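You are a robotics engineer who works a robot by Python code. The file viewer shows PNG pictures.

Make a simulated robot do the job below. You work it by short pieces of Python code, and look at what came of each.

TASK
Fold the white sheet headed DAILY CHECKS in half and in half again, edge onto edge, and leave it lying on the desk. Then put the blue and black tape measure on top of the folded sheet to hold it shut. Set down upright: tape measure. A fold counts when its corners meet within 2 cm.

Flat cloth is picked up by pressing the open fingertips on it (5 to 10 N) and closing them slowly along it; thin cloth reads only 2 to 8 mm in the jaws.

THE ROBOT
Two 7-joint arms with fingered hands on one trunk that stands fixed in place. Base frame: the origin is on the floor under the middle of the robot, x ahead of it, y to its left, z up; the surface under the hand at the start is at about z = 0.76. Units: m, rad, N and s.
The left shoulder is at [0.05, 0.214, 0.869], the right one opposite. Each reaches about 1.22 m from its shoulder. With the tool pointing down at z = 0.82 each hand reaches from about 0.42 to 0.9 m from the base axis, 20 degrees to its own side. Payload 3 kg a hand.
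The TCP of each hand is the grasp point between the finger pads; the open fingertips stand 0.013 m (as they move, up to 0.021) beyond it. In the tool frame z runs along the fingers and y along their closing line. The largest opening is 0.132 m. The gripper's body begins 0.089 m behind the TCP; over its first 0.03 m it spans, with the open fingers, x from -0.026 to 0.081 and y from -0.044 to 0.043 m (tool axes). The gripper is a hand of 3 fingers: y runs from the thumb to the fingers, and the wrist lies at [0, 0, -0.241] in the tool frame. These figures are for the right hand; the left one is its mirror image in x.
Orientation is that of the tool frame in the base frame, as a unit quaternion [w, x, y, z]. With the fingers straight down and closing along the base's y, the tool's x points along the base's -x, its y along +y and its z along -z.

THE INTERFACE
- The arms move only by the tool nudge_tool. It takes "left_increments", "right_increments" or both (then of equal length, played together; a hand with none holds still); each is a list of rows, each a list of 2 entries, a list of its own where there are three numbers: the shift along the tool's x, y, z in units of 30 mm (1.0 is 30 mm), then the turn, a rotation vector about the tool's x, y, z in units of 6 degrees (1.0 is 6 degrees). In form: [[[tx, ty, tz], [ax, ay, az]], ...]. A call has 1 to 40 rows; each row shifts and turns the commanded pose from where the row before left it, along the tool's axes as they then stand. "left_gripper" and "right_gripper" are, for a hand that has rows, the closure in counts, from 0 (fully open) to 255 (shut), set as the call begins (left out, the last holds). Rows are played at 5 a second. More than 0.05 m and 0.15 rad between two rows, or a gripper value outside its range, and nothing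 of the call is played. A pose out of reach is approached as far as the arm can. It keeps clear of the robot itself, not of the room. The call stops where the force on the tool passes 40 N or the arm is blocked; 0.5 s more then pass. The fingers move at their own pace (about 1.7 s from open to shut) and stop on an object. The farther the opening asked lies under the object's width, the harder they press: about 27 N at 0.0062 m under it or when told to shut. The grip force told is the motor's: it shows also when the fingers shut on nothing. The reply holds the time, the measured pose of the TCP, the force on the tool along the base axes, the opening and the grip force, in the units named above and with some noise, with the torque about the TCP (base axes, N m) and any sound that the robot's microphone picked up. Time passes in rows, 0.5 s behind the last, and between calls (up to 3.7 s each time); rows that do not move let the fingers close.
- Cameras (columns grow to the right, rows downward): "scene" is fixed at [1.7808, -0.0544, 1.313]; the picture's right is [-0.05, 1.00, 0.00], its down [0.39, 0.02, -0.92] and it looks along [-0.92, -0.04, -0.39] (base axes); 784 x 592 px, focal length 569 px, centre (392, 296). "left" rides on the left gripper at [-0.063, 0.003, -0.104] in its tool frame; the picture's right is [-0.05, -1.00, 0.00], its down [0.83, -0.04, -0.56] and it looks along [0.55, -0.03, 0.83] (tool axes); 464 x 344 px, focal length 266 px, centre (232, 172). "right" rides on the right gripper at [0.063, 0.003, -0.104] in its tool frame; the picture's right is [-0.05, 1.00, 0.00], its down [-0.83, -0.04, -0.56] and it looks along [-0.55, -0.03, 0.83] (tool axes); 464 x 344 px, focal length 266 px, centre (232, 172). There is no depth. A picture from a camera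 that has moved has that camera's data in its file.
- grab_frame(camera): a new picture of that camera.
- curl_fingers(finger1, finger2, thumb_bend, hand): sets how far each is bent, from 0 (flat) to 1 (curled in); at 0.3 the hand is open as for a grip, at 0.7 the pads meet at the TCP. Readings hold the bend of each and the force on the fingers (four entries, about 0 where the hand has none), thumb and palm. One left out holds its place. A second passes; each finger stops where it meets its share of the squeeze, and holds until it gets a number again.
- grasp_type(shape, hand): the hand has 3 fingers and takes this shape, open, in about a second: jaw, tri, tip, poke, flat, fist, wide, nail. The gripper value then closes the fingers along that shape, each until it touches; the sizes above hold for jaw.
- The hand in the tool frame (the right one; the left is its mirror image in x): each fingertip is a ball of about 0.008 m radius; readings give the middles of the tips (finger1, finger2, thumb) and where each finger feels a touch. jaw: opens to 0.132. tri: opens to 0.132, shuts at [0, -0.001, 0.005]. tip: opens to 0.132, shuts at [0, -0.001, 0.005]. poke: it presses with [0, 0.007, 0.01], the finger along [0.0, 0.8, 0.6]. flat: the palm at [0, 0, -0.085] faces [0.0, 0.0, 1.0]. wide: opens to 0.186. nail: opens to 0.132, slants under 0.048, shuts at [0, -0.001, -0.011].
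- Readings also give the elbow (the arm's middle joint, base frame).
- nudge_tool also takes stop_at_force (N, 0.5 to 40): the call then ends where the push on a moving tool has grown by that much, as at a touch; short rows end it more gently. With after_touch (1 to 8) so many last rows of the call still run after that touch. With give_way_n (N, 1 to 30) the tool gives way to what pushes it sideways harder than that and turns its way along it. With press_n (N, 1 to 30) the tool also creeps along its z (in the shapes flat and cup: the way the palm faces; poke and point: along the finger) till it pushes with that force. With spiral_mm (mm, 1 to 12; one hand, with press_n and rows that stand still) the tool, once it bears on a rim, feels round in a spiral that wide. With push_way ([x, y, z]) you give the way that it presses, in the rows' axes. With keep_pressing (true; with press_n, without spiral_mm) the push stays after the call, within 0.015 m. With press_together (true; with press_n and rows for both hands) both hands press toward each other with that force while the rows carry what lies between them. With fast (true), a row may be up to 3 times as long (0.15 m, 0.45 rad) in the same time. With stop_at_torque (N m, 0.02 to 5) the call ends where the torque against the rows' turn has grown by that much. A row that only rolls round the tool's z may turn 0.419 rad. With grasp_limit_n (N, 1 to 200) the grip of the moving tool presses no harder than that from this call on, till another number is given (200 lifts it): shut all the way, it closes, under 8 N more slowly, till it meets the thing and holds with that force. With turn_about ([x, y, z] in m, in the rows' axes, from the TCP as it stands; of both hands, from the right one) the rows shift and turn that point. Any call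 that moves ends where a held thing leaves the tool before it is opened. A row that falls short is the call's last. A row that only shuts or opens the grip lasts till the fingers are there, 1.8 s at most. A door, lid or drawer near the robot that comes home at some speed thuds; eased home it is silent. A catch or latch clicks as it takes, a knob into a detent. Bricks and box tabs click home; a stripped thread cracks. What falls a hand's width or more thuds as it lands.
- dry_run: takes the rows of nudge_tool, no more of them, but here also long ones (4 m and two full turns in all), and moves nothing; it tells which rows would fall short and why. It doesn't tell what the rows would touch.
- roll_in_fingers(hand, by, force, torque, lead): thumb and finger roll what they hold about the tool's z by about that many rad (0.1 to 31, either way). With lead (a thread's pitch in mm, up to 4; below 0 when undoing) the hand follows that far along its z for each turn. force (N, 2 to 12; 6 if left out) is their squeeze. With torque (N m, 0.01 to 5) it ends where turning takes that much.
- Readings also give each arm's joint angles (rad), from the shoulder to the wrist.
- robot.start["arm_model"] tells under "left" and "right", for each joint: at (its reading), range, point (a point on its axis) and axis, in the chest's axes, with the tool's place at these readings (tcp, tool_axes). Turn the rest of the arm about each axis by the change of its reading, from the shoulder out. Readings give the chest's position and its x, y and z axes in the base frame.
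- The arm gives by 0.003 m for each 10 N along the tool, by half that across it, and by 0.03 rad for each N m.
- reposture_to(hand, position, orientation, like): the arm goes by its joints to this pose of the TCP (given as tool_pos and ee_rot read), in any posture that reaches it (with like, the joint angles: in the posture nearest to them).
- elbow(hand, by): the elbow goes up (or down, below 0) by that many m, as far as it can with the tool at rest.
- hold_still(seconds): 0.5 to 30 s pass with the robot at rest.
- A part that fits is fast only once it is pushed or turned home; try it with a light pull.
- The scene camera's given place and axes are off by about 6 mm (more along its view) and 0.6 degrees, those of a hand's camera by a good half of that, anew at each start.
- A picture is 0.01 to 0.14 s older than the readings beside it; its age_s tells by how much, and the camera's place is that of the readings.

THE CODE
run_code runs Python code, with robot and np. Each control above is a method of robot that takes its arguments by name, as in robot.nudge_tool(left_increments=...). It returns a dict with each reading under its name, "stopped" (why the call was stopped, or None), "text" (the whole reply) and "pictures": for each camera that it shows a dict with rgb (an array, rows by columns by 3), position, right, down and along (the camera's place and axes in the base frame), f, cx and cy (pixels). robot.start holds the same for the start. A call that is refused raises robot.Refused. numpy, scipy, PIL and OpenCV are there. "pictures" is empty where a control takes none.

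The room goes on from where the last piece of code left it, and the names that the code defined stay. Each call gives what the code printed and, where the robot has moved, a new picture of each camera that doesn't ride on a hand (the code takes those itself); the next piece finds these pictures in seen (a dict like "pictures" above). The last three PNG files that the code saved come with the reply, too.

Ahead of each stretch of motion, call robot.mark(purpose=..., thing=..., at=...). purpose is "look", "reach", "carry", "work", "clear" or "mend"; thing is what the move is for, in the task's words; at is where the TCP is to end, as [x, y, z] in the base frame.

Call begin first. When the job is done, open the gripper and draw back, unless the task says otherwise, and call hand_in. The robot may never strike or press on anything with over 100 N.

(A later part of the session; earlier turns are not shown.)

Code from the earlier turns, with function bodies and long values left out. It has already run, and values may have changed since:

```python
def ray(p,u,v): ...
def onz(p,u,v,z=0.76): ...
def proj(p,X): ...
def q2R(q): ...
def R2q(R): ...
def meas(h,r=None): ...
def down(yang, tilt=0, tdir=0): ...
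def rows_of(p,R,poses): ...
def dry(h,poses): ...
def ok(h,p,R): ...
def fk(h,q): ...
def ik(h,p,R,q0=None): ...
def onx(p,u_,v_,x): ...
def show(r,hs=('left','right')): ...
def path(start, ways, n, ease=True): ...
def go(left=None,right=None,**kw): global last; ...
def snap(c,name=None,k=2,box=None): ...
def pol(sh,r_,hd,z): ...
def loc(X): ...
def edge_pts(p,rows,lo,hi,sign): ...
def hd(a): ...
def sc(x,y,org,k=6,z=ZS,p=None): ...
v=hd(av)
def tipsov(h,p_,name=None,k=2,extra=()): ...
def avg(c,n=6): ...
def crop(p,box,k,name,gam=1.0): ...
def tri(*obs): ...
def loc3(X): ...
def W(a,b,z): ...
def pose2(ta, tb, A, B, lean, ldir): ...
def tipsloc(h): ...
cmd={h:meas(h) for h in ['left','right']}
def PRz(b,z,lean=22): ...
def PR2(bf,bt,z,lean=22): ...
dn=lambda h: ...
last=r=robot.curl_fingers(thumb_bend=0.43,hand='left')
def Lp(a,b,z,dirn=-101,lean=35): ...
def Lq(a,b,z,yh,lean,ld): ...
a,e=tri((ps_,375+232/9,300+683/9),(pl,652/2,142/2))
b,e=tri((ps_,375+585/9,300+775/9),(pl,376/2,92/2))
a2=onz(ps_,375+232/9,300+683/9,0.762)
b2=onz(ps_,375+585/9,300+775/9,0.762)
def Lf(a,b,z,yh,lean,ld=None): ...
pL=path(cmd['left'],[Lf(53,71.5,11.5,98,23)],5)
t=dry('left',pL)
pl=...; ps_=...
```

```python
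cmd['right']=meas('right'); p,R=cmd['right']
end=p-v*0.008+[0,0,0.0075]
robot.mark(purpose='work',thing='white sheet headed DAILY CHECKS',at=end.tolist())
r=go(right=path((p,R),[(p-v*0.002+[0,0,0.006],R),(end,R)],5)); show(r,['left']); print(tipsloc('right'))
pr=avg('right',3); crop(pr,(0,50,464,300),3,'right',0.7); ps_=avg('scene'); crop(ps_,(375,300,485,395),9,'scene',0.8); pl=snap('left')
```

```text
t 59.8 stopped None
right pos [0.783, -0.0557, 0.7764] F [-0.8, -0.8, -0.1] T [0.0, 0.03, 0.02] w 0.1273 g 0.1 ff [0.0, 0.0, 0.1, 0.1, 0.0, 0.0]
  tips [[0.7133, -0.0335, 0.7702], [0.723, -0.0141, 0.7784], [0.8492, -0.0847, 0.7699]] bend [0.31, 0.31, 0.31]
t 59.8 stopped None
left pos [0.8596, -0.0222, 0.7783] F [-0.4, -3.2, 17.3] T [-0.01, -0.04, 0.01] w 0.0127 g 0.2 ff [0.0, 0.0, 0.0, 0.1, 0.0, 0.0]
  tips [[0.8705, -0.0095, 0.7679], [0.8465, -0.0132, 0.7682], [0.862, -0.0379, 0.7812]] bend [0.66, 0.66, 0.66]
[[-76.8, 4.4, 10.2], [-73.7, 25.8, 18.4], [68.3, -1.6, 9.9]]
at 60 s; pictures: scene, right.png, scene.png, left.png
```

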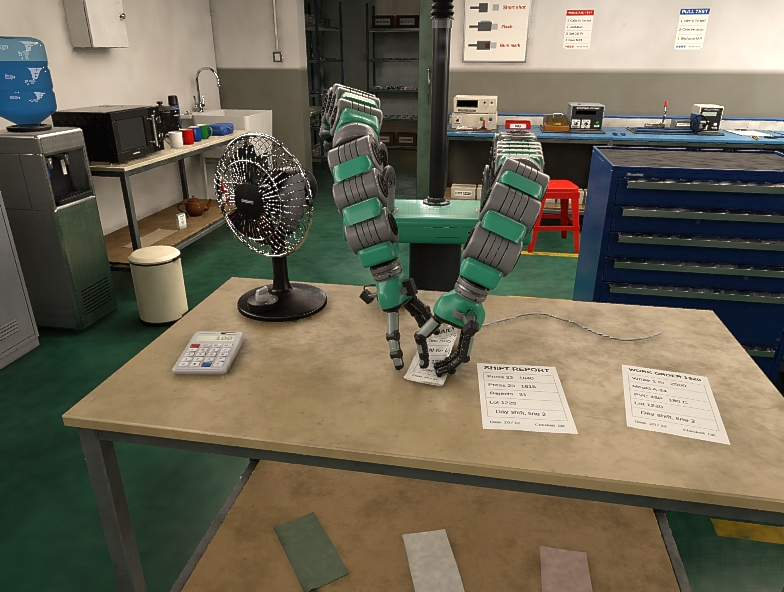

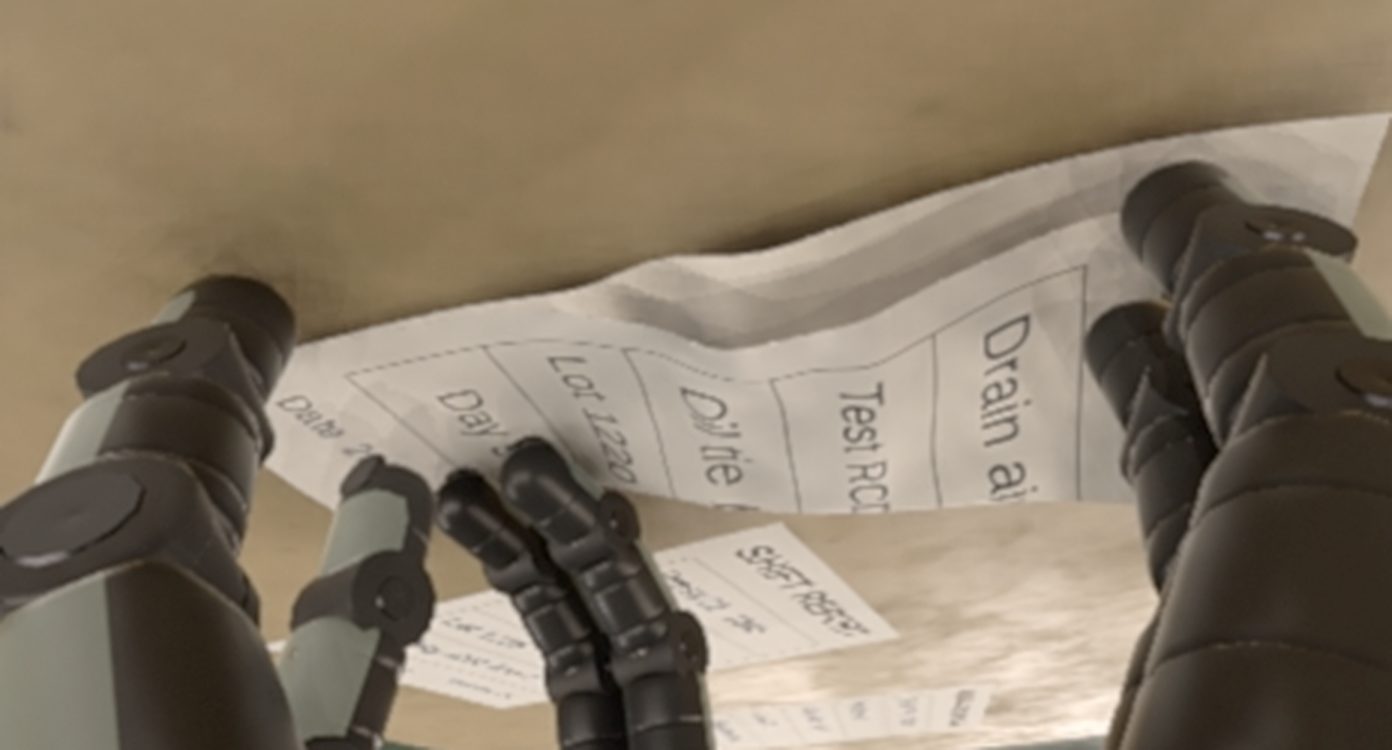

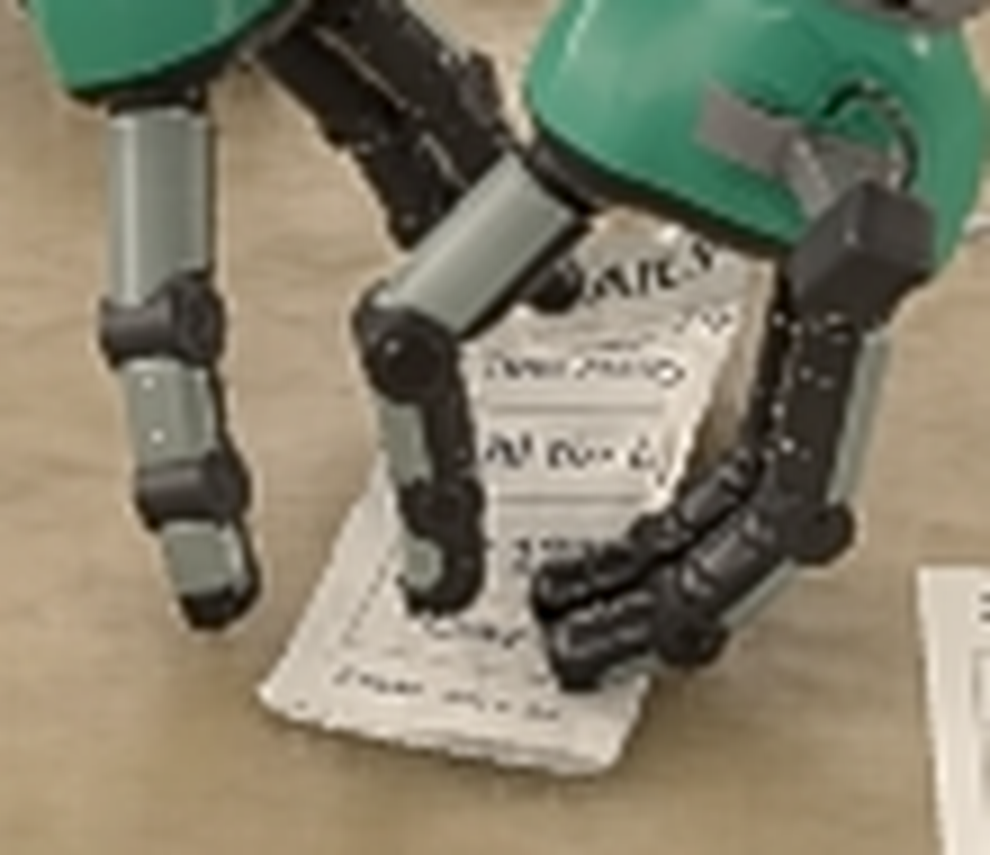

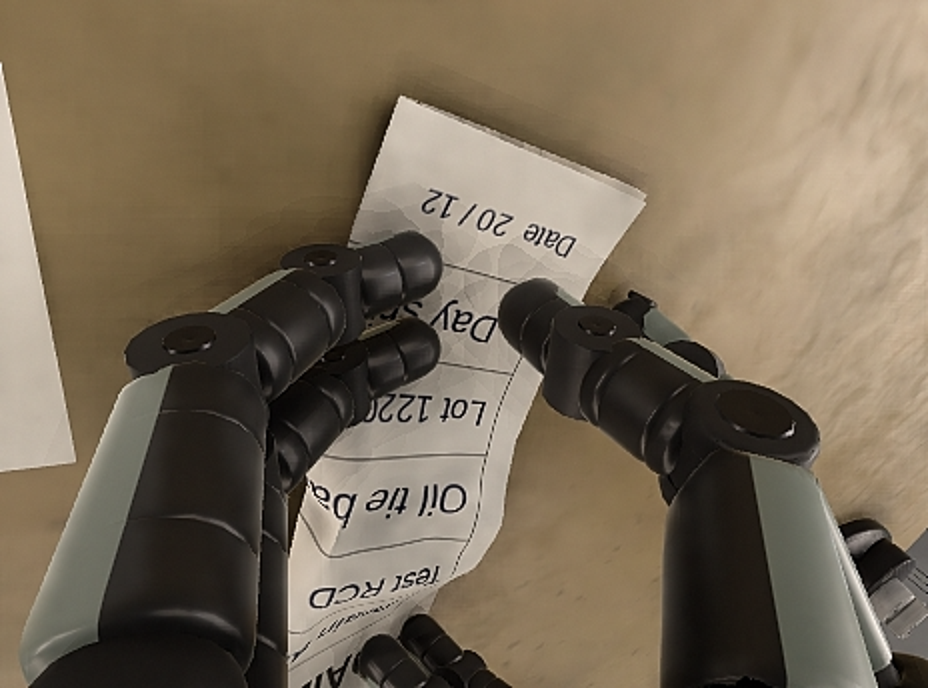

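```python
cmd['left']=meas('left')
pL=path(cmd['left'],[Lf(50,76,30,94,24),Lf(8,76,44,82,26)],7)
t=dry('left',pL); print(t)
if 'short' not in t:
    robot.mark(purpose='work',thing='white sheet headed DAILY CHECKS',at=W(5,56,19).tolist())
    r=go(left=pL); print(tipsloc('left'))
    pr=avg('right',3); crop(pr,(0,50,464,300),3,'right',0.7); ps_=avg('scene'); crop(ps_,(375,300,485,395),9,'scene',0.8); pl=snap('left')
```

```text
every row is in reach
left fingertips at the last pose, as now bent (base frame): [[0.827, 0.007, 0.798], [0.803, 0.01, 0.798], [0.812, -0.018, 0.812]]
t 61.8 stopped None
left pos [0.813, -0.0017, 0.8095] F [-0.7, 0.0, 0.5] T [0.0, 0.02, 0.0] w 0.0143 g 0.1 ff [0.0, 0.0, 0.1, 0.0, 0.0, 0.1]
  tips [[0.8266, 0.0078, 0.7983], [0.8025, 0.0114, 0.7982], [0.8111, -0.0173, 0.8132]] bend [0.66, 0.66, 0.66]
[[17.7, 79.1, 38.3], [-6.2, 75.0, 38.2], [10.9, 50.5, 53.2]]
at 62 s; pictures: scene, right.png, scene.png, left.png
```

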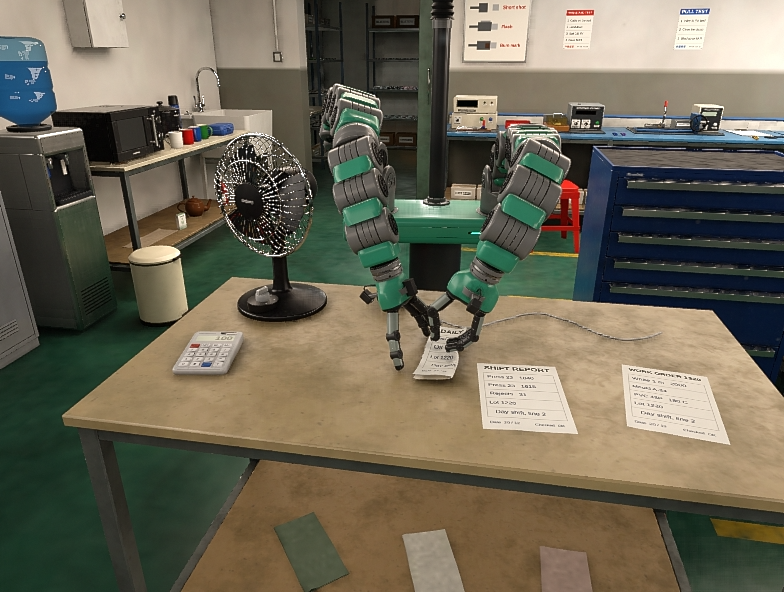

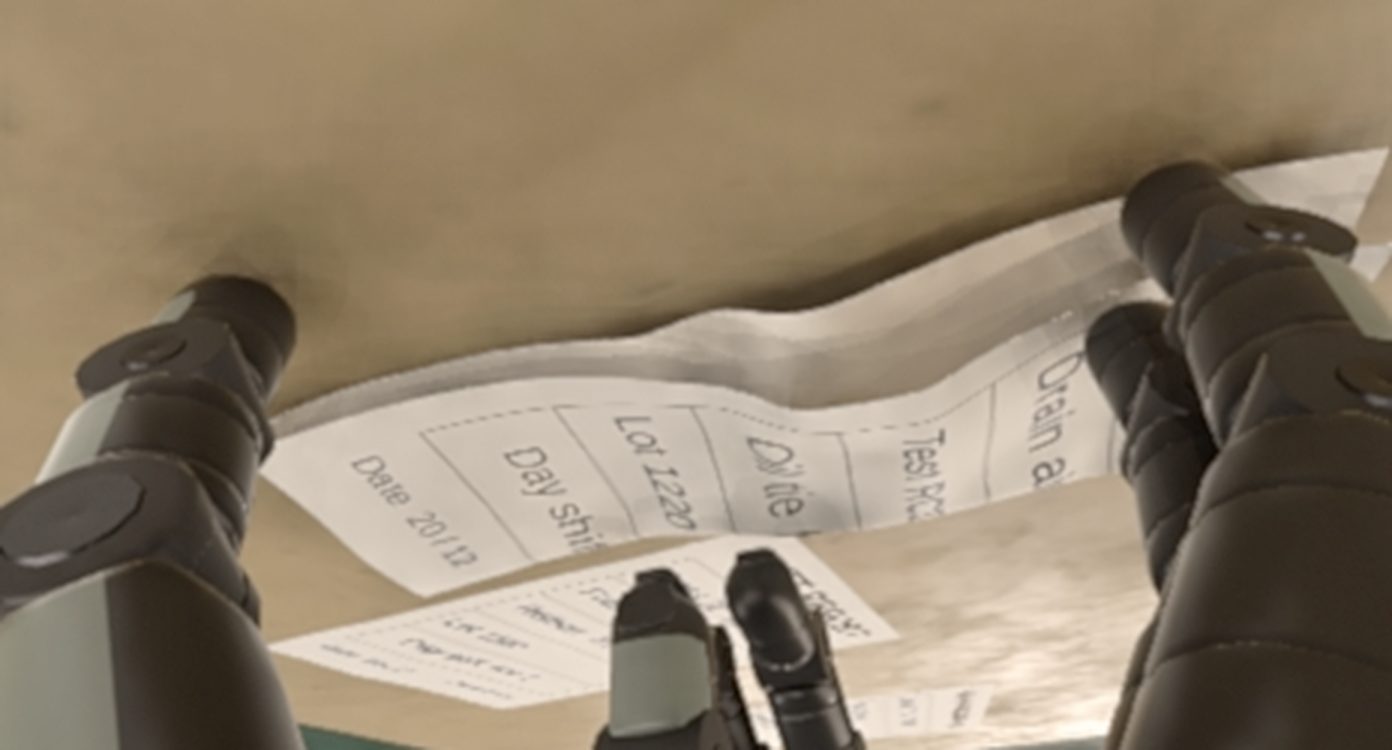

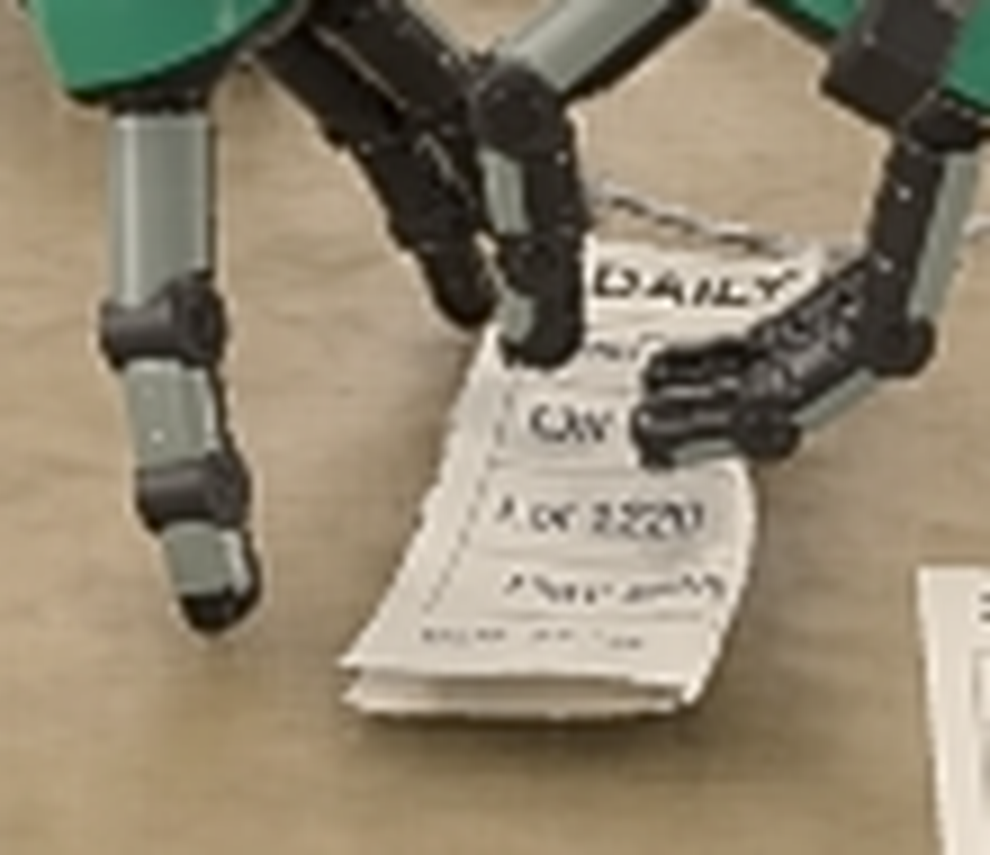

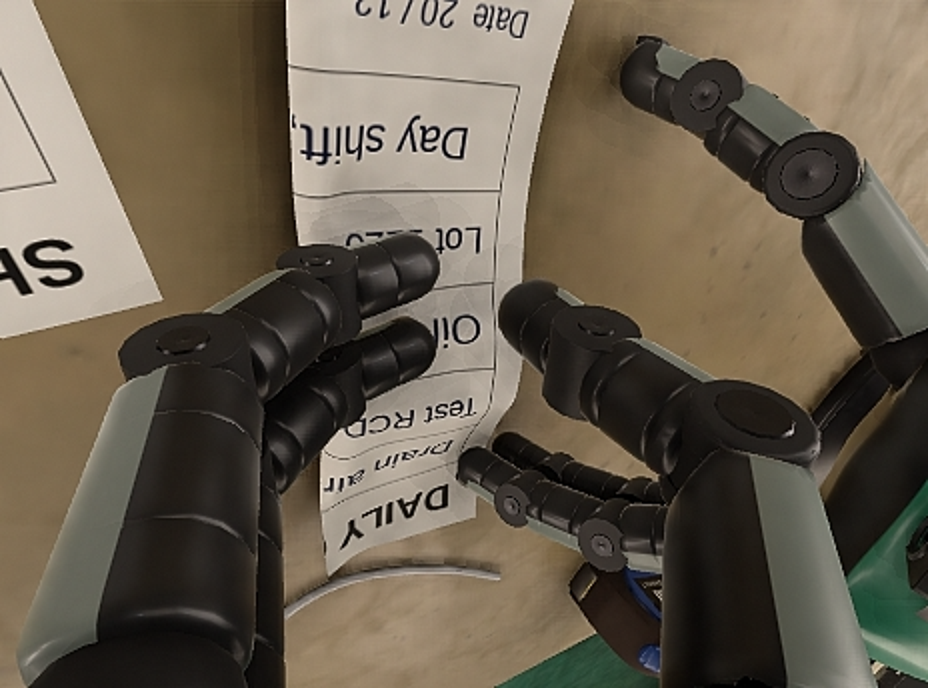

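```python
s9=lambda x,y:(ps_,375+x/9,300+y/9); r3=lambda x,y:(pr,x/3,50+y/3); l2=lambda x,y:(pl,x/2,y/2)
for n,o in [('footer fold',(s9(692,703),r3(425,598))),('top corner',(s9(338,665),r3(262,463))),('header fold',(s9(822,243),l2(330,575))),
            ('frame corner',(r3(420,433),l2(519,86))),('line Day/Lot',(r3(556,407),l2(501,190))),('line Lot/Oil',(r3(693,407),l2(496,283))),('line Oil/Test',(r3(840,433),l2(494,368))),
            ('Test/Drain',(r3(995,382),l2(487,420))),('D of RCD',(s9(715,352),l2(346,430))),('line Day/Lot fold',(r3(638,538),l2(296,197))),('frame fold',(r3(532,563),l2(288,68)))]:
    X,e=tri(*o); print(n,loc3(X),e)
print([loc3(onz(pl,x/2,y/2,z)).tolist() for x,y,z in [(298,235,0.765),(320,455,0.765),(322,510,0.765)]])
```

```text
footer fold [ 86.9 104.1  17.8] [array([ 0. , -0.1]), array([-0.1, -0.1])]
top corner [88.2 31.5 12.3] [array([ 0.7, -0.4]), array([-2.1, -1.7])]
header fold [-91.1  83.4  33.9] [array([-0.5, -0.2]), array([-1.7,  0.2])]
frame corner [57.9 39.2  7.1] [array([ 1.2, -0.2]), array([ 0.9, -1.2])]
line Day/Lot [29.5 37.   7. ] [array([-0.3, -0. ]), array([-0.2,  0.2])]
line Lot/Oil [ 2.2 34.2 12.9] [array([-0.7, -0.2]), array([-0.2,  0.6])]
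line Oil/Test [-23.4  33.1  22.8] [array([-1. , -0.5]), array([-0.2,  0.9])]
Test/Drain [-49.1  26.9  19.9] [array([-2.6, -1.3]), array([-0.,  2.])]
D of RCD [-34.4  78.5  30.6] [array([1.8, 0.7]), array([ 6.9, -0. ])]
line Day/Lot fold [25.5 95.7 12.3] [array([1.5, 0.3]), array([ 0.8, -2.4])]
frame fold [53.4 99.  14.1] [array([2.7, 0. ]), array([ 2.1, -4.9])]
[[12.1, 93.3, 5.0], [-66.2, 80.7, 5.0], [-93.8, 77.6, 5.0]]
at 62 s; pictures: none, as the robot has not moved
```

```python
pL=path(cmd['left'],[Lf(-1,87,34,80,26),Lf(-2,84,12,80,26)],7)
t=dry('left',pL); print(t)
if 'short' not in t:
    robot.mark(purpose='work',thing='white sheet headed DAILY CHECKS',at=pL[-1][0].tolist())
    r=go(left=pL); print(tipsloc('left'))
    r=go(left=[cmd['left']]*4,press_n=14,push_way=dn('left'),keep_pressing=True); print(tipsloc('left'))
    pr=avg('right',3); crop(pr,(0,50,464,300),3,'right',0.7); ps_=avg('scene'); crop(ps_,(375,300,485,395),9,'scene',0.8); pl=snap('left')
```

```text
every row is in reach
left fingertips at the last pose, as now bent (base frame): [[0.822, 0.016, 0.772], [0.798, 0.02, 0.772], [0.805, -0.009, 0.786]]
t 63.5 stopped None
left pos [0.8076, 0.0088, 0.78] F [0.1, 1.0, 3.1] T [0.02, -0.01, 0.04] w 0.0141 g 0.0 ff [0.1, 0.0, 0.1, 0.1, 0.1, 0.0]
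  tips [[0.821, 0.0171, 0.7691], [0.7975, 0.021, 0.7692], [0.8052, -0.0067, 0.7837]] bend [0.66, 0.66, 0.66]
[[9.6, 86.3, 9.1], [-14.1, 82.5, 9.2], [2.0, 58.6, 23.7]]
t 64.9 stopped None
left pos [0.8079, 0.0096, 0.7773] F [-1.0, 1.4, 13.7] T [0.12, -0.01, 0.02] w 0.0129 g 0.0 ff [0.3, 0.3, 0.0, 0.0, 0.0, 0.0]
  tips [[0.8214, 0.0164, 0.7678], [0.7975, 0.0208, 0.7682], [0.8055, -0.0059, 0.7809]] bend [0.68, 0.68, 0.66]
[[10.1, 85.7, 7.8], [-14.0, 82.4, 8.2], [2.1, 59.5, 20.9]]
at 65 s; pictures: scene, right.png, scene.png, left.png
```

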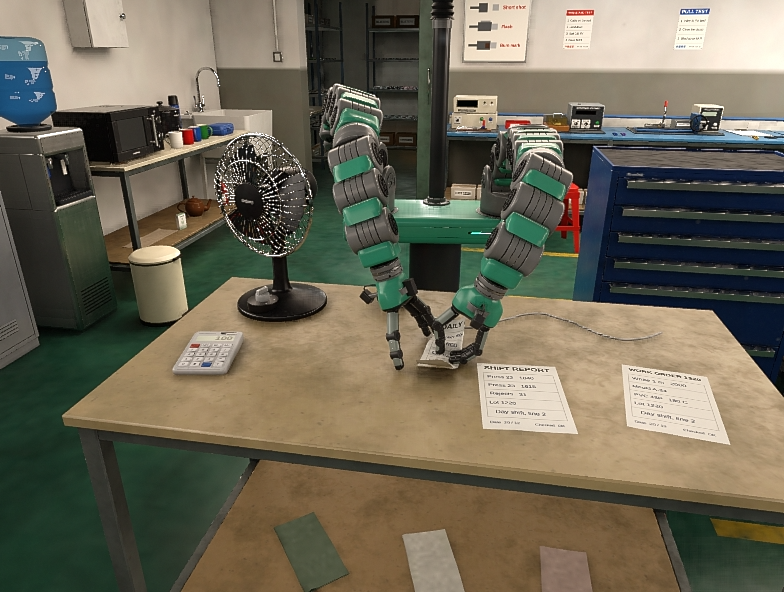

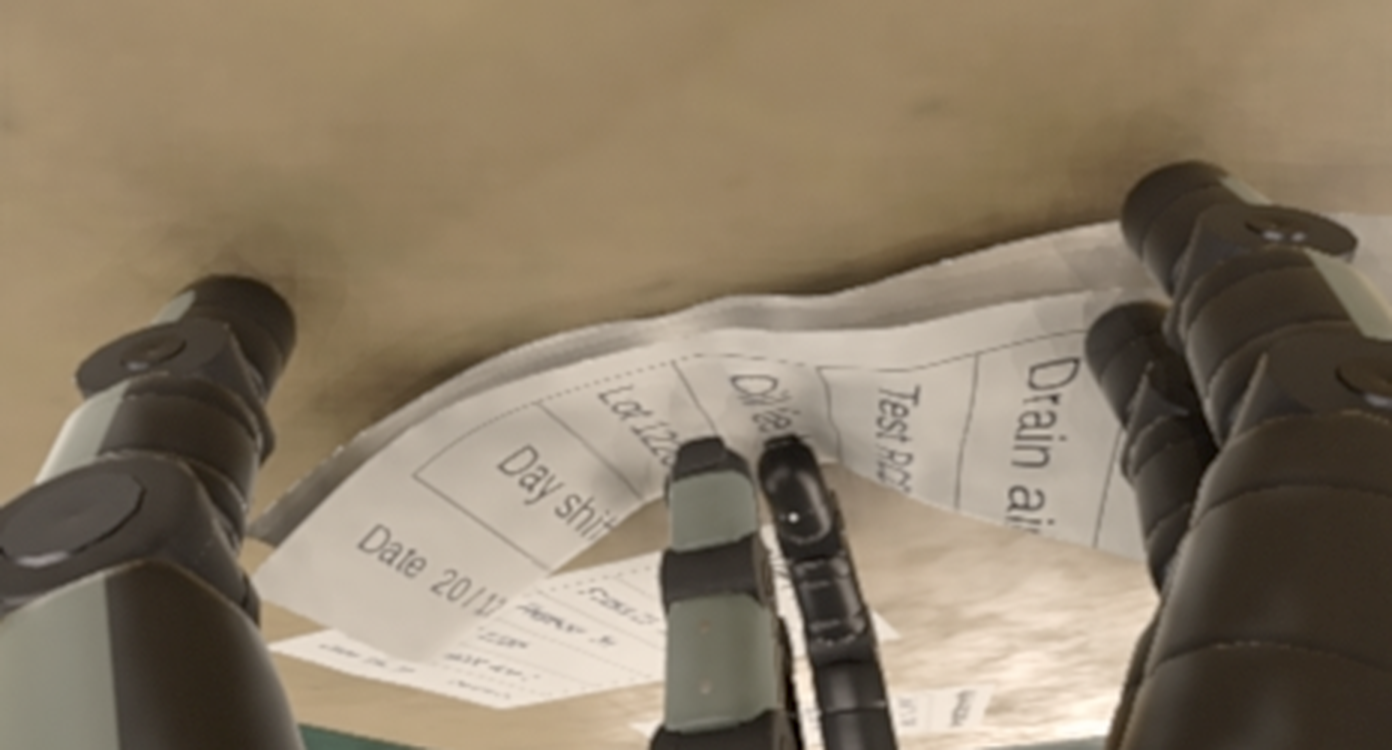

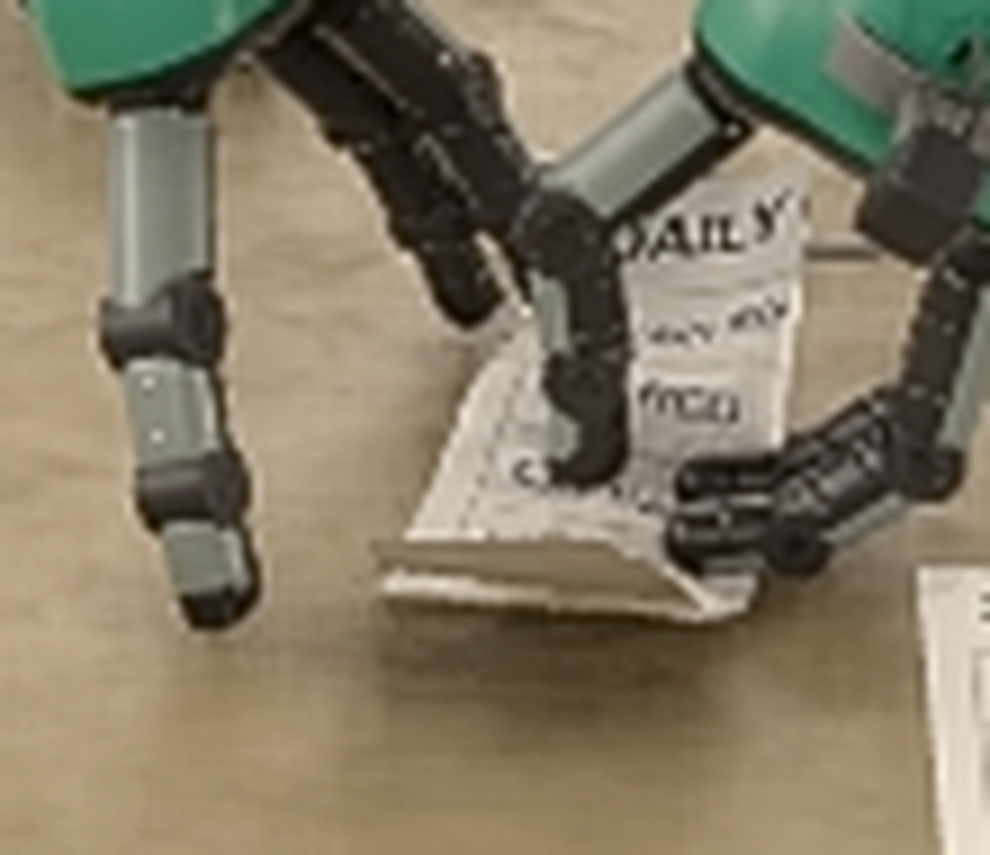

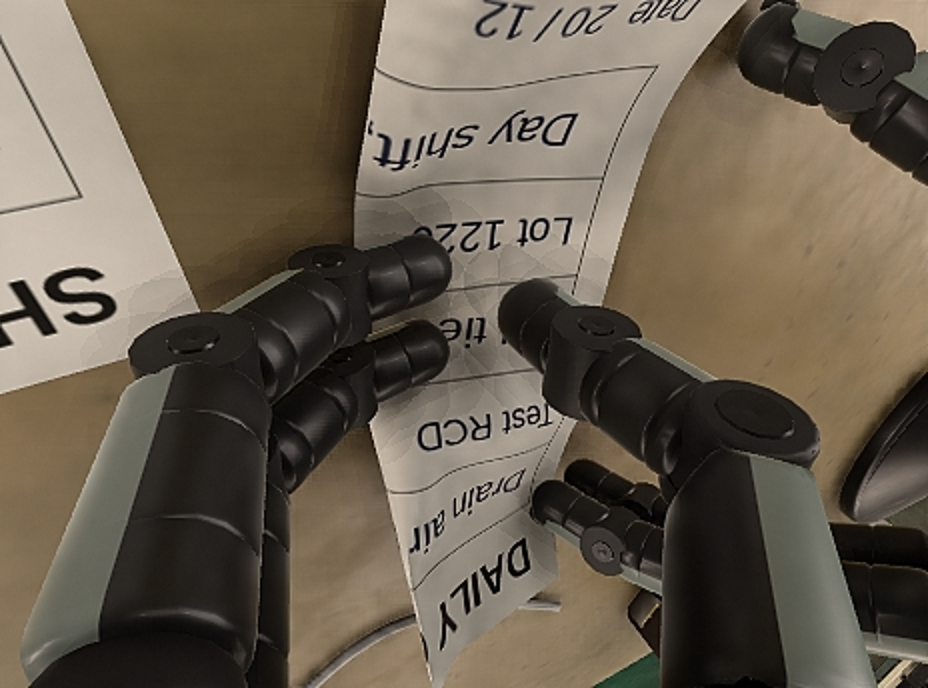

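```python
for n,o in [('footer fold',(s9(745,608),r3(420,660))),('top corner',(s9(372,540),r3(255,580))),('header fold',(s9(810,160),l2(437,695))),
            ('frame corner',(r3(412,476),l2(657,66))),('line Day/Lot',(r3(538,402),l2(603,178))),('Test/Drain',(r3(979,354),l2(548,448))),('Drain/Test fold',(r3(958,512),l2(391,492))),('frame top fold',(r3(1097,548),l2(416,590)))]:
    X,e=tri(*o); print(n,loc3(X),e)
for yh,ld,tl,pos in [(170,-10,55,W(-95,55,40)),(165,0,55,W(-95,55,40)),(170,5,50,W(-95,55,40))]:
    R=down(yh,tl,ld); q,c=ik('right',pos,R); print(yh,ld,q,round(c,5)); print(fk('right',q)[2][3:])
print(fk('left',last['left_joint angles'])[2][3:])
```

```text
footer fold [ 85.7 110.7  36. ] [array([-1.7,  2. ]), array([3.7, 4.6])]
top corner [82.6 34.3 37.4] [array([-0.5,  0.3]), array([1.5, 1.3])]
header fold [-91.9  79.7  52.7] [array([-0.3,  0.3]), array([-0.5,  2.2])]
frame corner [57.2 39.3 16.6] [array([ 3.1, -0.8]), array([ 3.3, -3.8])]
line Day/Lot [31.3 35.6  6.4] [array([ 2. , -0.1]), array([ 1.3, -2.2])]
Test/Drain [-50.9  30.9  13.4] [array([1.8, 1. ]), array([-0. , -1.7])]
Drain/Test fold [-50.2  85.4  19.4] [array([-0.2, -0.2]), array([-0. ,  0.3])]
frame top fold [-74.9  79.9  33. ] [array([-0.4, -0.4]), array([0.1, 0.7])]
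170 -10 [-0.0281  0.3814 -0.3346  0.3692  0.7211 -0.1584 -3.002 ] 0.02475
[[ 0.4892 -0.0149  1.1977]
 [ 0.5253 -0.0095  1.1314]
 [ 0.5091  0.0054  0.9365]
 [ 0.5587  0.0084  0.9029]]
165 0 [-0.0832  0.3881 -0.2783  0.3716  0.7367 -0.165  -3.002 ] 0.00035
[[ 0.4996 -0.0166  1.1979]
 [ 0.5341 -0.0103  1.1307]
 [ 0.5131  0.0147  0.9374]
 [ 0.5624  0.016   0.9032]]
170 5 [-0.0298  0.3698 -0.3146  0.361   0.6933 -0.1031 -3.002 ] 4e-05
[[ 0.4913 -0.0236  1.2138]
 [ 0.5316 -0.0168  1.1499]
 [ 0.5275  0.0026  0.9549]
 [ 0.5734  0.007   0.9164]]
[[0.56   0.1899 1.0835]
 [0.6349 0.1813 1.0754]
 [0.7904 0.1191 0.9669]
 [0.7859 0.0934 0.9129]]
at 65 s; pictures: none, as the robot has not moved
```

```python
cmd={h:meas(h) for h in ['left','right']}
p,R=cmd['right']
Rw=(np.array([0.672,-0.07,0.865]),down(160,35,0))
pR=path((p,R),[(p-v*0.012+[0,0,0.035],R),(np.array([0.73,-0.075,0.855]),down(158,20,35)),Rw],12)
pL=[cmd['left']]*4+path(cmd['left'],[Lf(-12,85,26,80,26),Lf(-46,81,42,80,26)],8)
t=robot.dry_run(left_increments=rows_of(*cmd['left'],pL),right_increments=rows_of(*cmd['right'],pR))['text']; print(t)
if 'short' not in t:
    robot.mark(purpose='work',thing='white sheet headed DAILY CHECKS',at=W(-48,58,19).tolist())
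    r=go(left=pL,right=pR,right_gripper=175); print(tipsloc('left'),r['right_joint angles'],r['right_elbow'])
    pr=snap('right'); ps_=avg('scene'); crop(ps_,(375,300,485,395),9,'scene',0.8); pl=snap('left')
```

```text
every row is in reach
left fingertips at the last pose, as now bent (base frame): [[0.777, 0.026, 0.797], [0.753, 0.03, 0.797], [0.761, 0.003, 0.809]]
right fingertips at the last pose, as now bent (base frame): [[0.616, -0.057, 0.821], [0.623, -0.034, 0.826], [0.731, -0.095, 0.903]]
t 68.0 stopped None
left pos [0.7642, 0.0186, 0.8036] F [0.0, 0.1, -0.3] T [0.02, 0.01, -0.01] w 0.014 g 0.1 ff [0.0, 0.0, 0.0, 0.1, 0.1, 0.0]
  tips [[0.7782, 0.0267, 0.7923], [0.7546, 0.0314, 0.7916], [0.7615, 0.0031, 0.8072]] bend [0.66, 0.65, 0.66]
right pos [0.6713, -0.0695, 0.8667] F [0.1, 0.2, 0.7] T [-0.03, 0.03, 0.02] w 0.0422 g 0.0 ff [0.1, 0.0, 0.0, 0.0, 0.0, 0.1]
  tips [[0.6486, -0.0703, 0.8439], [0.656, -0.0487, 0.8501], [0.6967, -0.0791, 0.8804]] bend [0.58, 0.58, 0.57]
[[-34.1, 81.9, 32.3], [-58.0, 78.9, 31.6], [-42.5, 54.3, 47.2]] [-0.25, 0.159, -0.14, 0.524, 0.536, -0.003, -2.88] [0.3685, -0.073, 1.3038]
at 68 s; pictures: scene, right.png, scene.png, left.png
```

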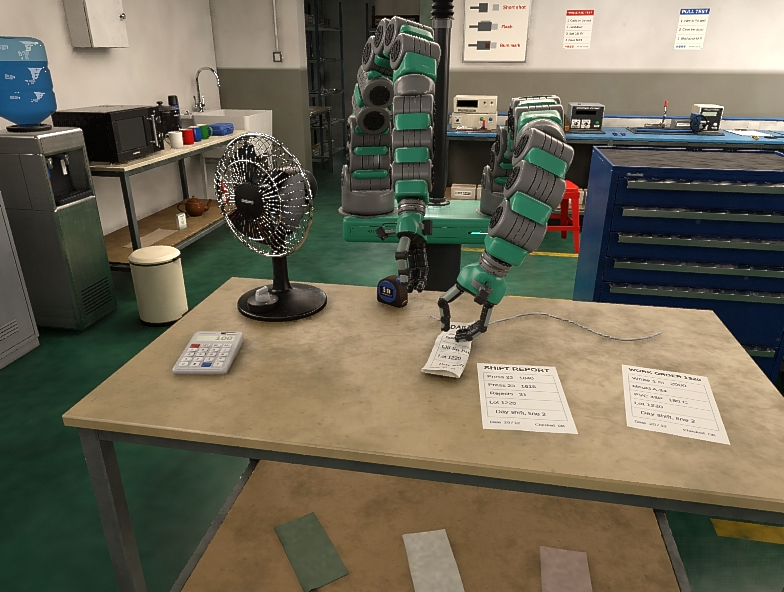

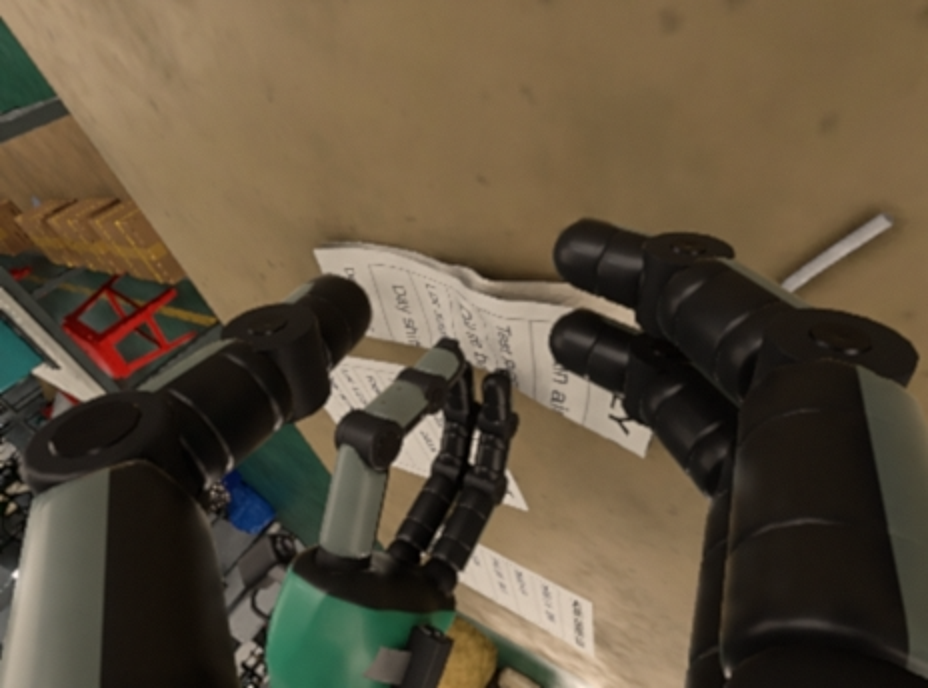

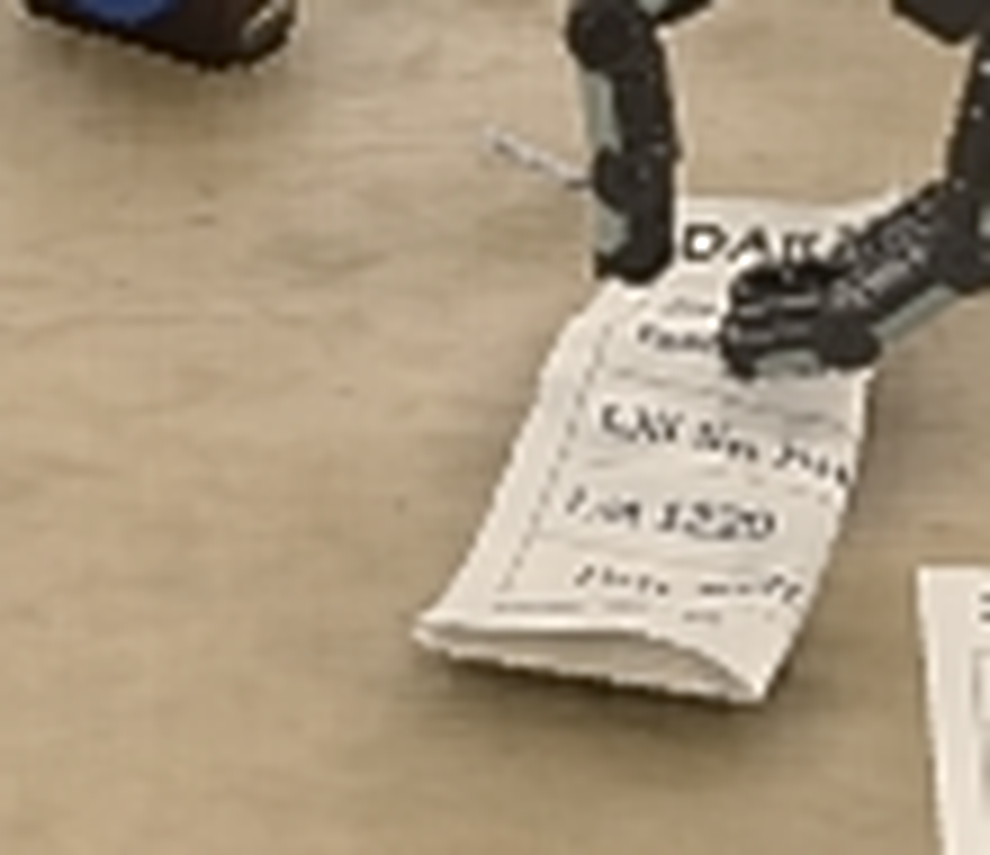

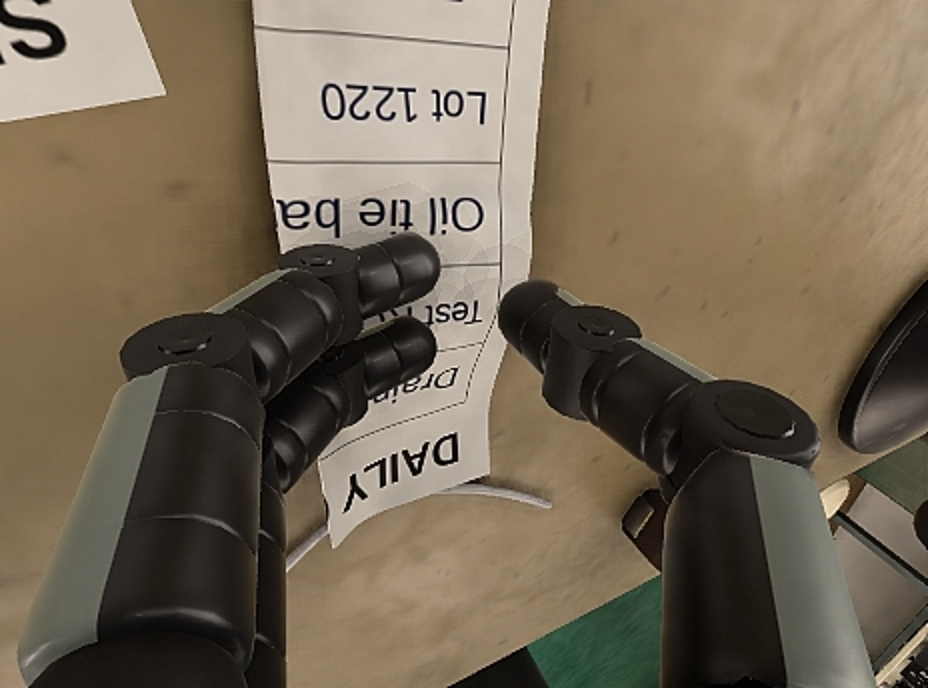

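```python
r2=lambda x,y:(pr,x/2,y/2)
F=[]
for n,o in [('footer fold',(s9(762,700),)),('footer corner',(s9(412,633),r2(314,249))),('header fold',(r2(644,457),l2(332,548))),('frame top fold',(r2(586,427),l2(319,461))),('Lot/Oil fold',(s9(835,505),l2(267,162))),('Day/Lot fold',(s9(815,570),l2(254,28))),('hdr corner',(s9(660,200),l2(490,475)))]:
    if len(o)>1: X,e=tri(*o); print(n,loc3(X),e)
print([loc3(onz(pl,x/2,y/2,z)).tolist() for x,y,z in [(254,28,0.764),(267,162,0.763),(281,250,0.763),(546,10,0.765),(531,200,0.768)]])
```

```text
footer corner [71.2 41.2 11.9] [array([ 0.4, -0.1]), array([-0.3, -0.6])]
header fold [-135.2   92.6   29.3] [array([-0.2, -0.6]), array([-0.3,  0.9])]
frame top fold [-104.    96.5   22.3] [array([-0.4, -0.8]), array([-0.7,  1.4])]
Lot/Oil fold [-22.7 106.7   5.6] [array([0.3, 0. ]), array([ 1.4, -0.1])]
Day/Lot fold [  3.7 109.    4.1] [array([0.2, 0. ]), array([1.3, 0. ])]
hdr corner [-121.4   36.9   24.3] [array([-0.4, -0.7]), array([-2.1, -1.4])]
[[3.6, 109.5, 4.0], [-23.5, 107.0, 3.0], [-45.5, 103.7, 3.0], [18.9, 40.9, 5.0], [-28.0, 33.9, 8.0]]
at 68 s; pictures: none, as the robot has not moved
```

```python
pL=path(cmd['left'],[Lf(-76,96,34,80,26),Lf(-80,92.5,12,80,26)],8)
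t=dry('left',pL); print(t)
if 'short' not in t:
    robot.mark(purpose='work',thing='white sheet headed DAILY CHECKS',at=pL[-1][0].tolist())
    r=go(left=pL); print(tipsloc('left'))
    r=go(left=[cmd['left']]*3,press_n=10,push_way=dn('left'),keep_pressing=True); print(tipsloc('left'))
    pr=avg('right',3); crop(pr,(120,90,400,260),4,'right',0.8); ps_=avg('scene'); crop(ps_,(395,290,505,385),9,'scene',0.8); pl=snap('left')
```

```text
every row is in reach
left fingertips at the last pose, as now bent (base frame): [[0.749, 0.05, 0.775], [0.725, 0.054, 0.774], [0.732, 0.025, 0.789]]
t 70.1 stopped None
left pos [0.736, 0.0403, 0.7782] F [-0.8, 0.2, 2.4] T [0.0, 0.02, -0.01] w 0.0134 g 0.1 ff [0.0, 0.0, 0.0, 0.0, 0.1, 0.0]
  tips [[0.7495, 0.0472, 0.7682], [0.7255, 0.052, 0.767], [0.7333, 0.0248, 0.7818]] bend [0.67, 0.67, 0.66]
[[-67.8, 92.3, 8.2], [-92.1, 89.4, 7.0], [-76.1, 66.0, 21.8]]
t 71.3 stopped None
left pos [0.736, 0.0406, 0.7778] F [0.4, -0.4, 8.1] T [0.07, 0.0, -0.01] w 0.0142 g 0.1 ff [0.0, 0.0, 0.0, 0.1, 0.0, 0.0]
  tips [[0.7495, 0.0476, 0.7678], [0.7261, 0.0528, 0.7689], [0.7333, 0.0251, 0.7813]] bend [0.67, 0.67, 0.66]
[[-67.9, 92.7, 7.8], [-91.8, 90.3, 8.9], [-76.2, 66.3, 21.3]]
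at 71 s; pictures: scene, right.png, scene.png, left.png
```

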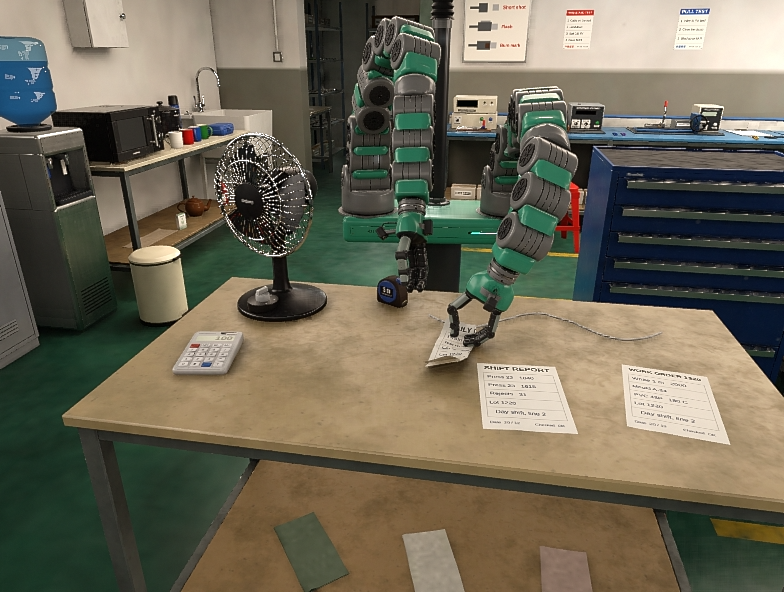

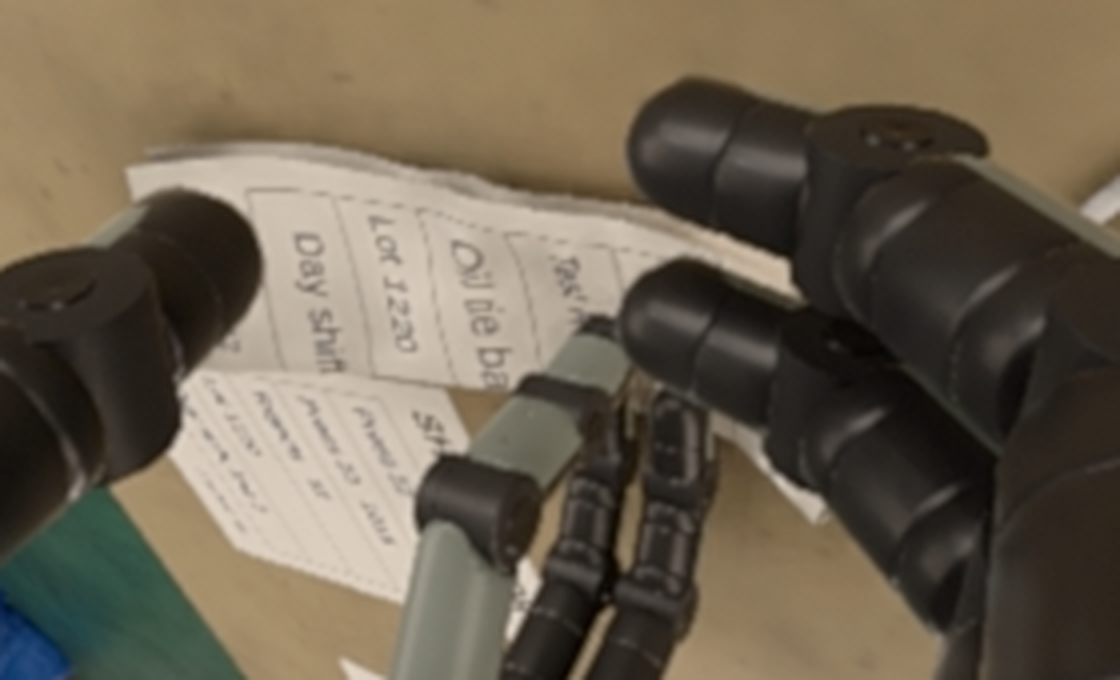

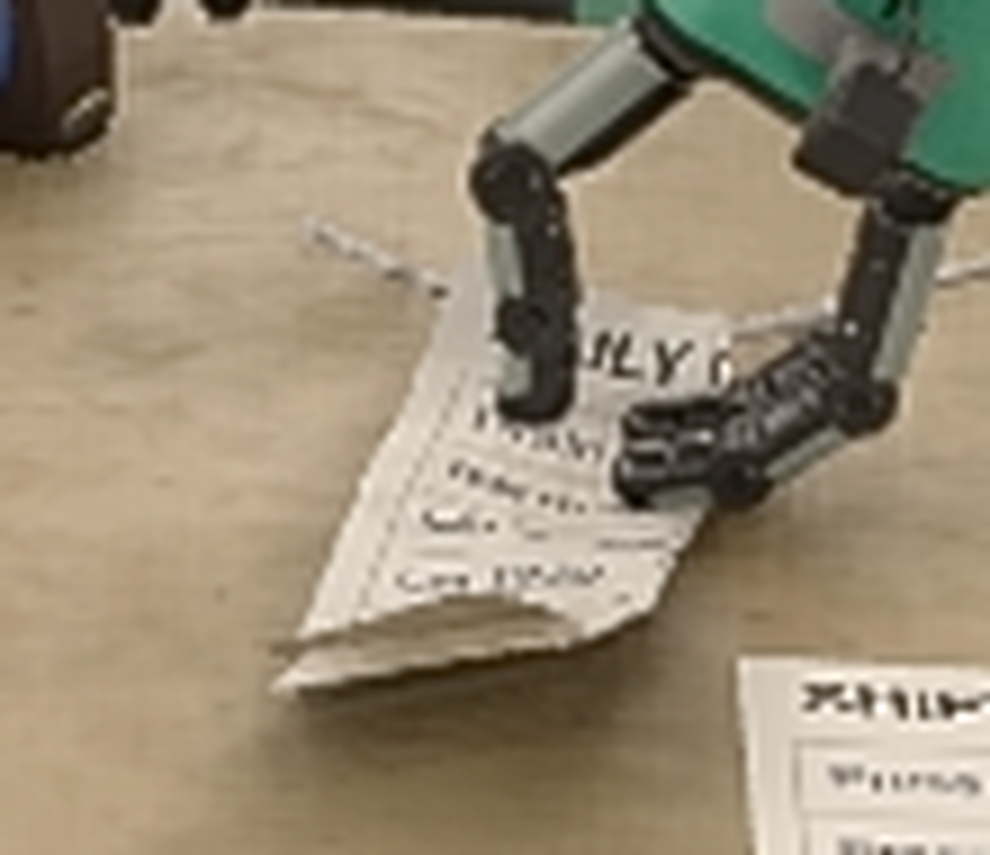

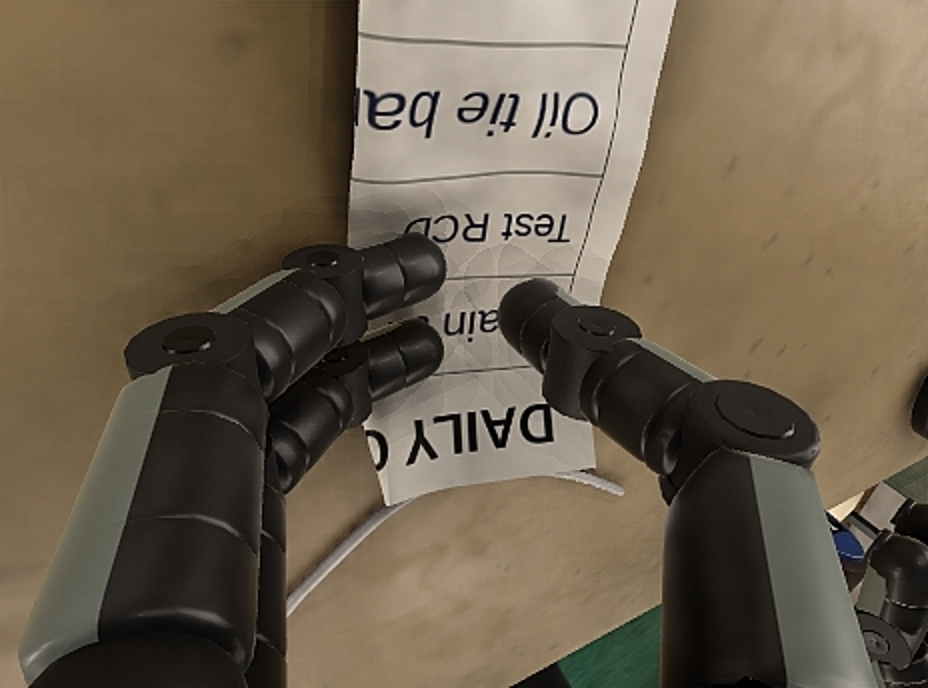

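```python
cmd['left']=meas('left')
pL=path(cmd['left'],[Lf(-80,92.5,24,80,26),Lf(-50,96,34,80,26),Lf(-14,99,32,80,26)],9)
t=dry('left',pL); print(t)
if 'short' not in t:
    robot.mark(purpose='work',thing='white sheet headed DAILY CHECKS',at=W(-10,80,19).tolist())
    r=go(left=pL); print(tipsloc('left'))
    pr=avg('right',3); crop(pr,(120,90,400,260),4,'right',0.8); ps_=avg('scene'); crop(ps_,(395,290,505,385),9,'scene',0.8); pl=snap('left')
```

```text
every row is in reach
left fingertips at the last pose, as now bent (base frame): [[0.813, 0.034, 0.787], [0.789, 0.038, 0.787], [0.797, 0.011, 0.801]]
t 73.7 stopped None
left pos [0.7987, 0.0279, 0.7982] F [0.5, 1.0, 0.0] T [-0.01, -0.01, -0.03] w 0.0134 g 0.0 ff [0.0, 0.1, 0.1, 0.0, 0.1, 0.1]
  tips [[0.8124, 0.0361, 0.7862], [0.7888, 0.0413, 0.7864], [0.7962, 0.0124, 0.8019]] bend [0.66, 0.65, 0.66]
[[-4.6, 101.5, 26.2], [-28.7, 99.1, 26.4], [-12.5, 74.0, 41.9]]
at 74 s; pictures: scene, right.png, scene.png, left.png
```

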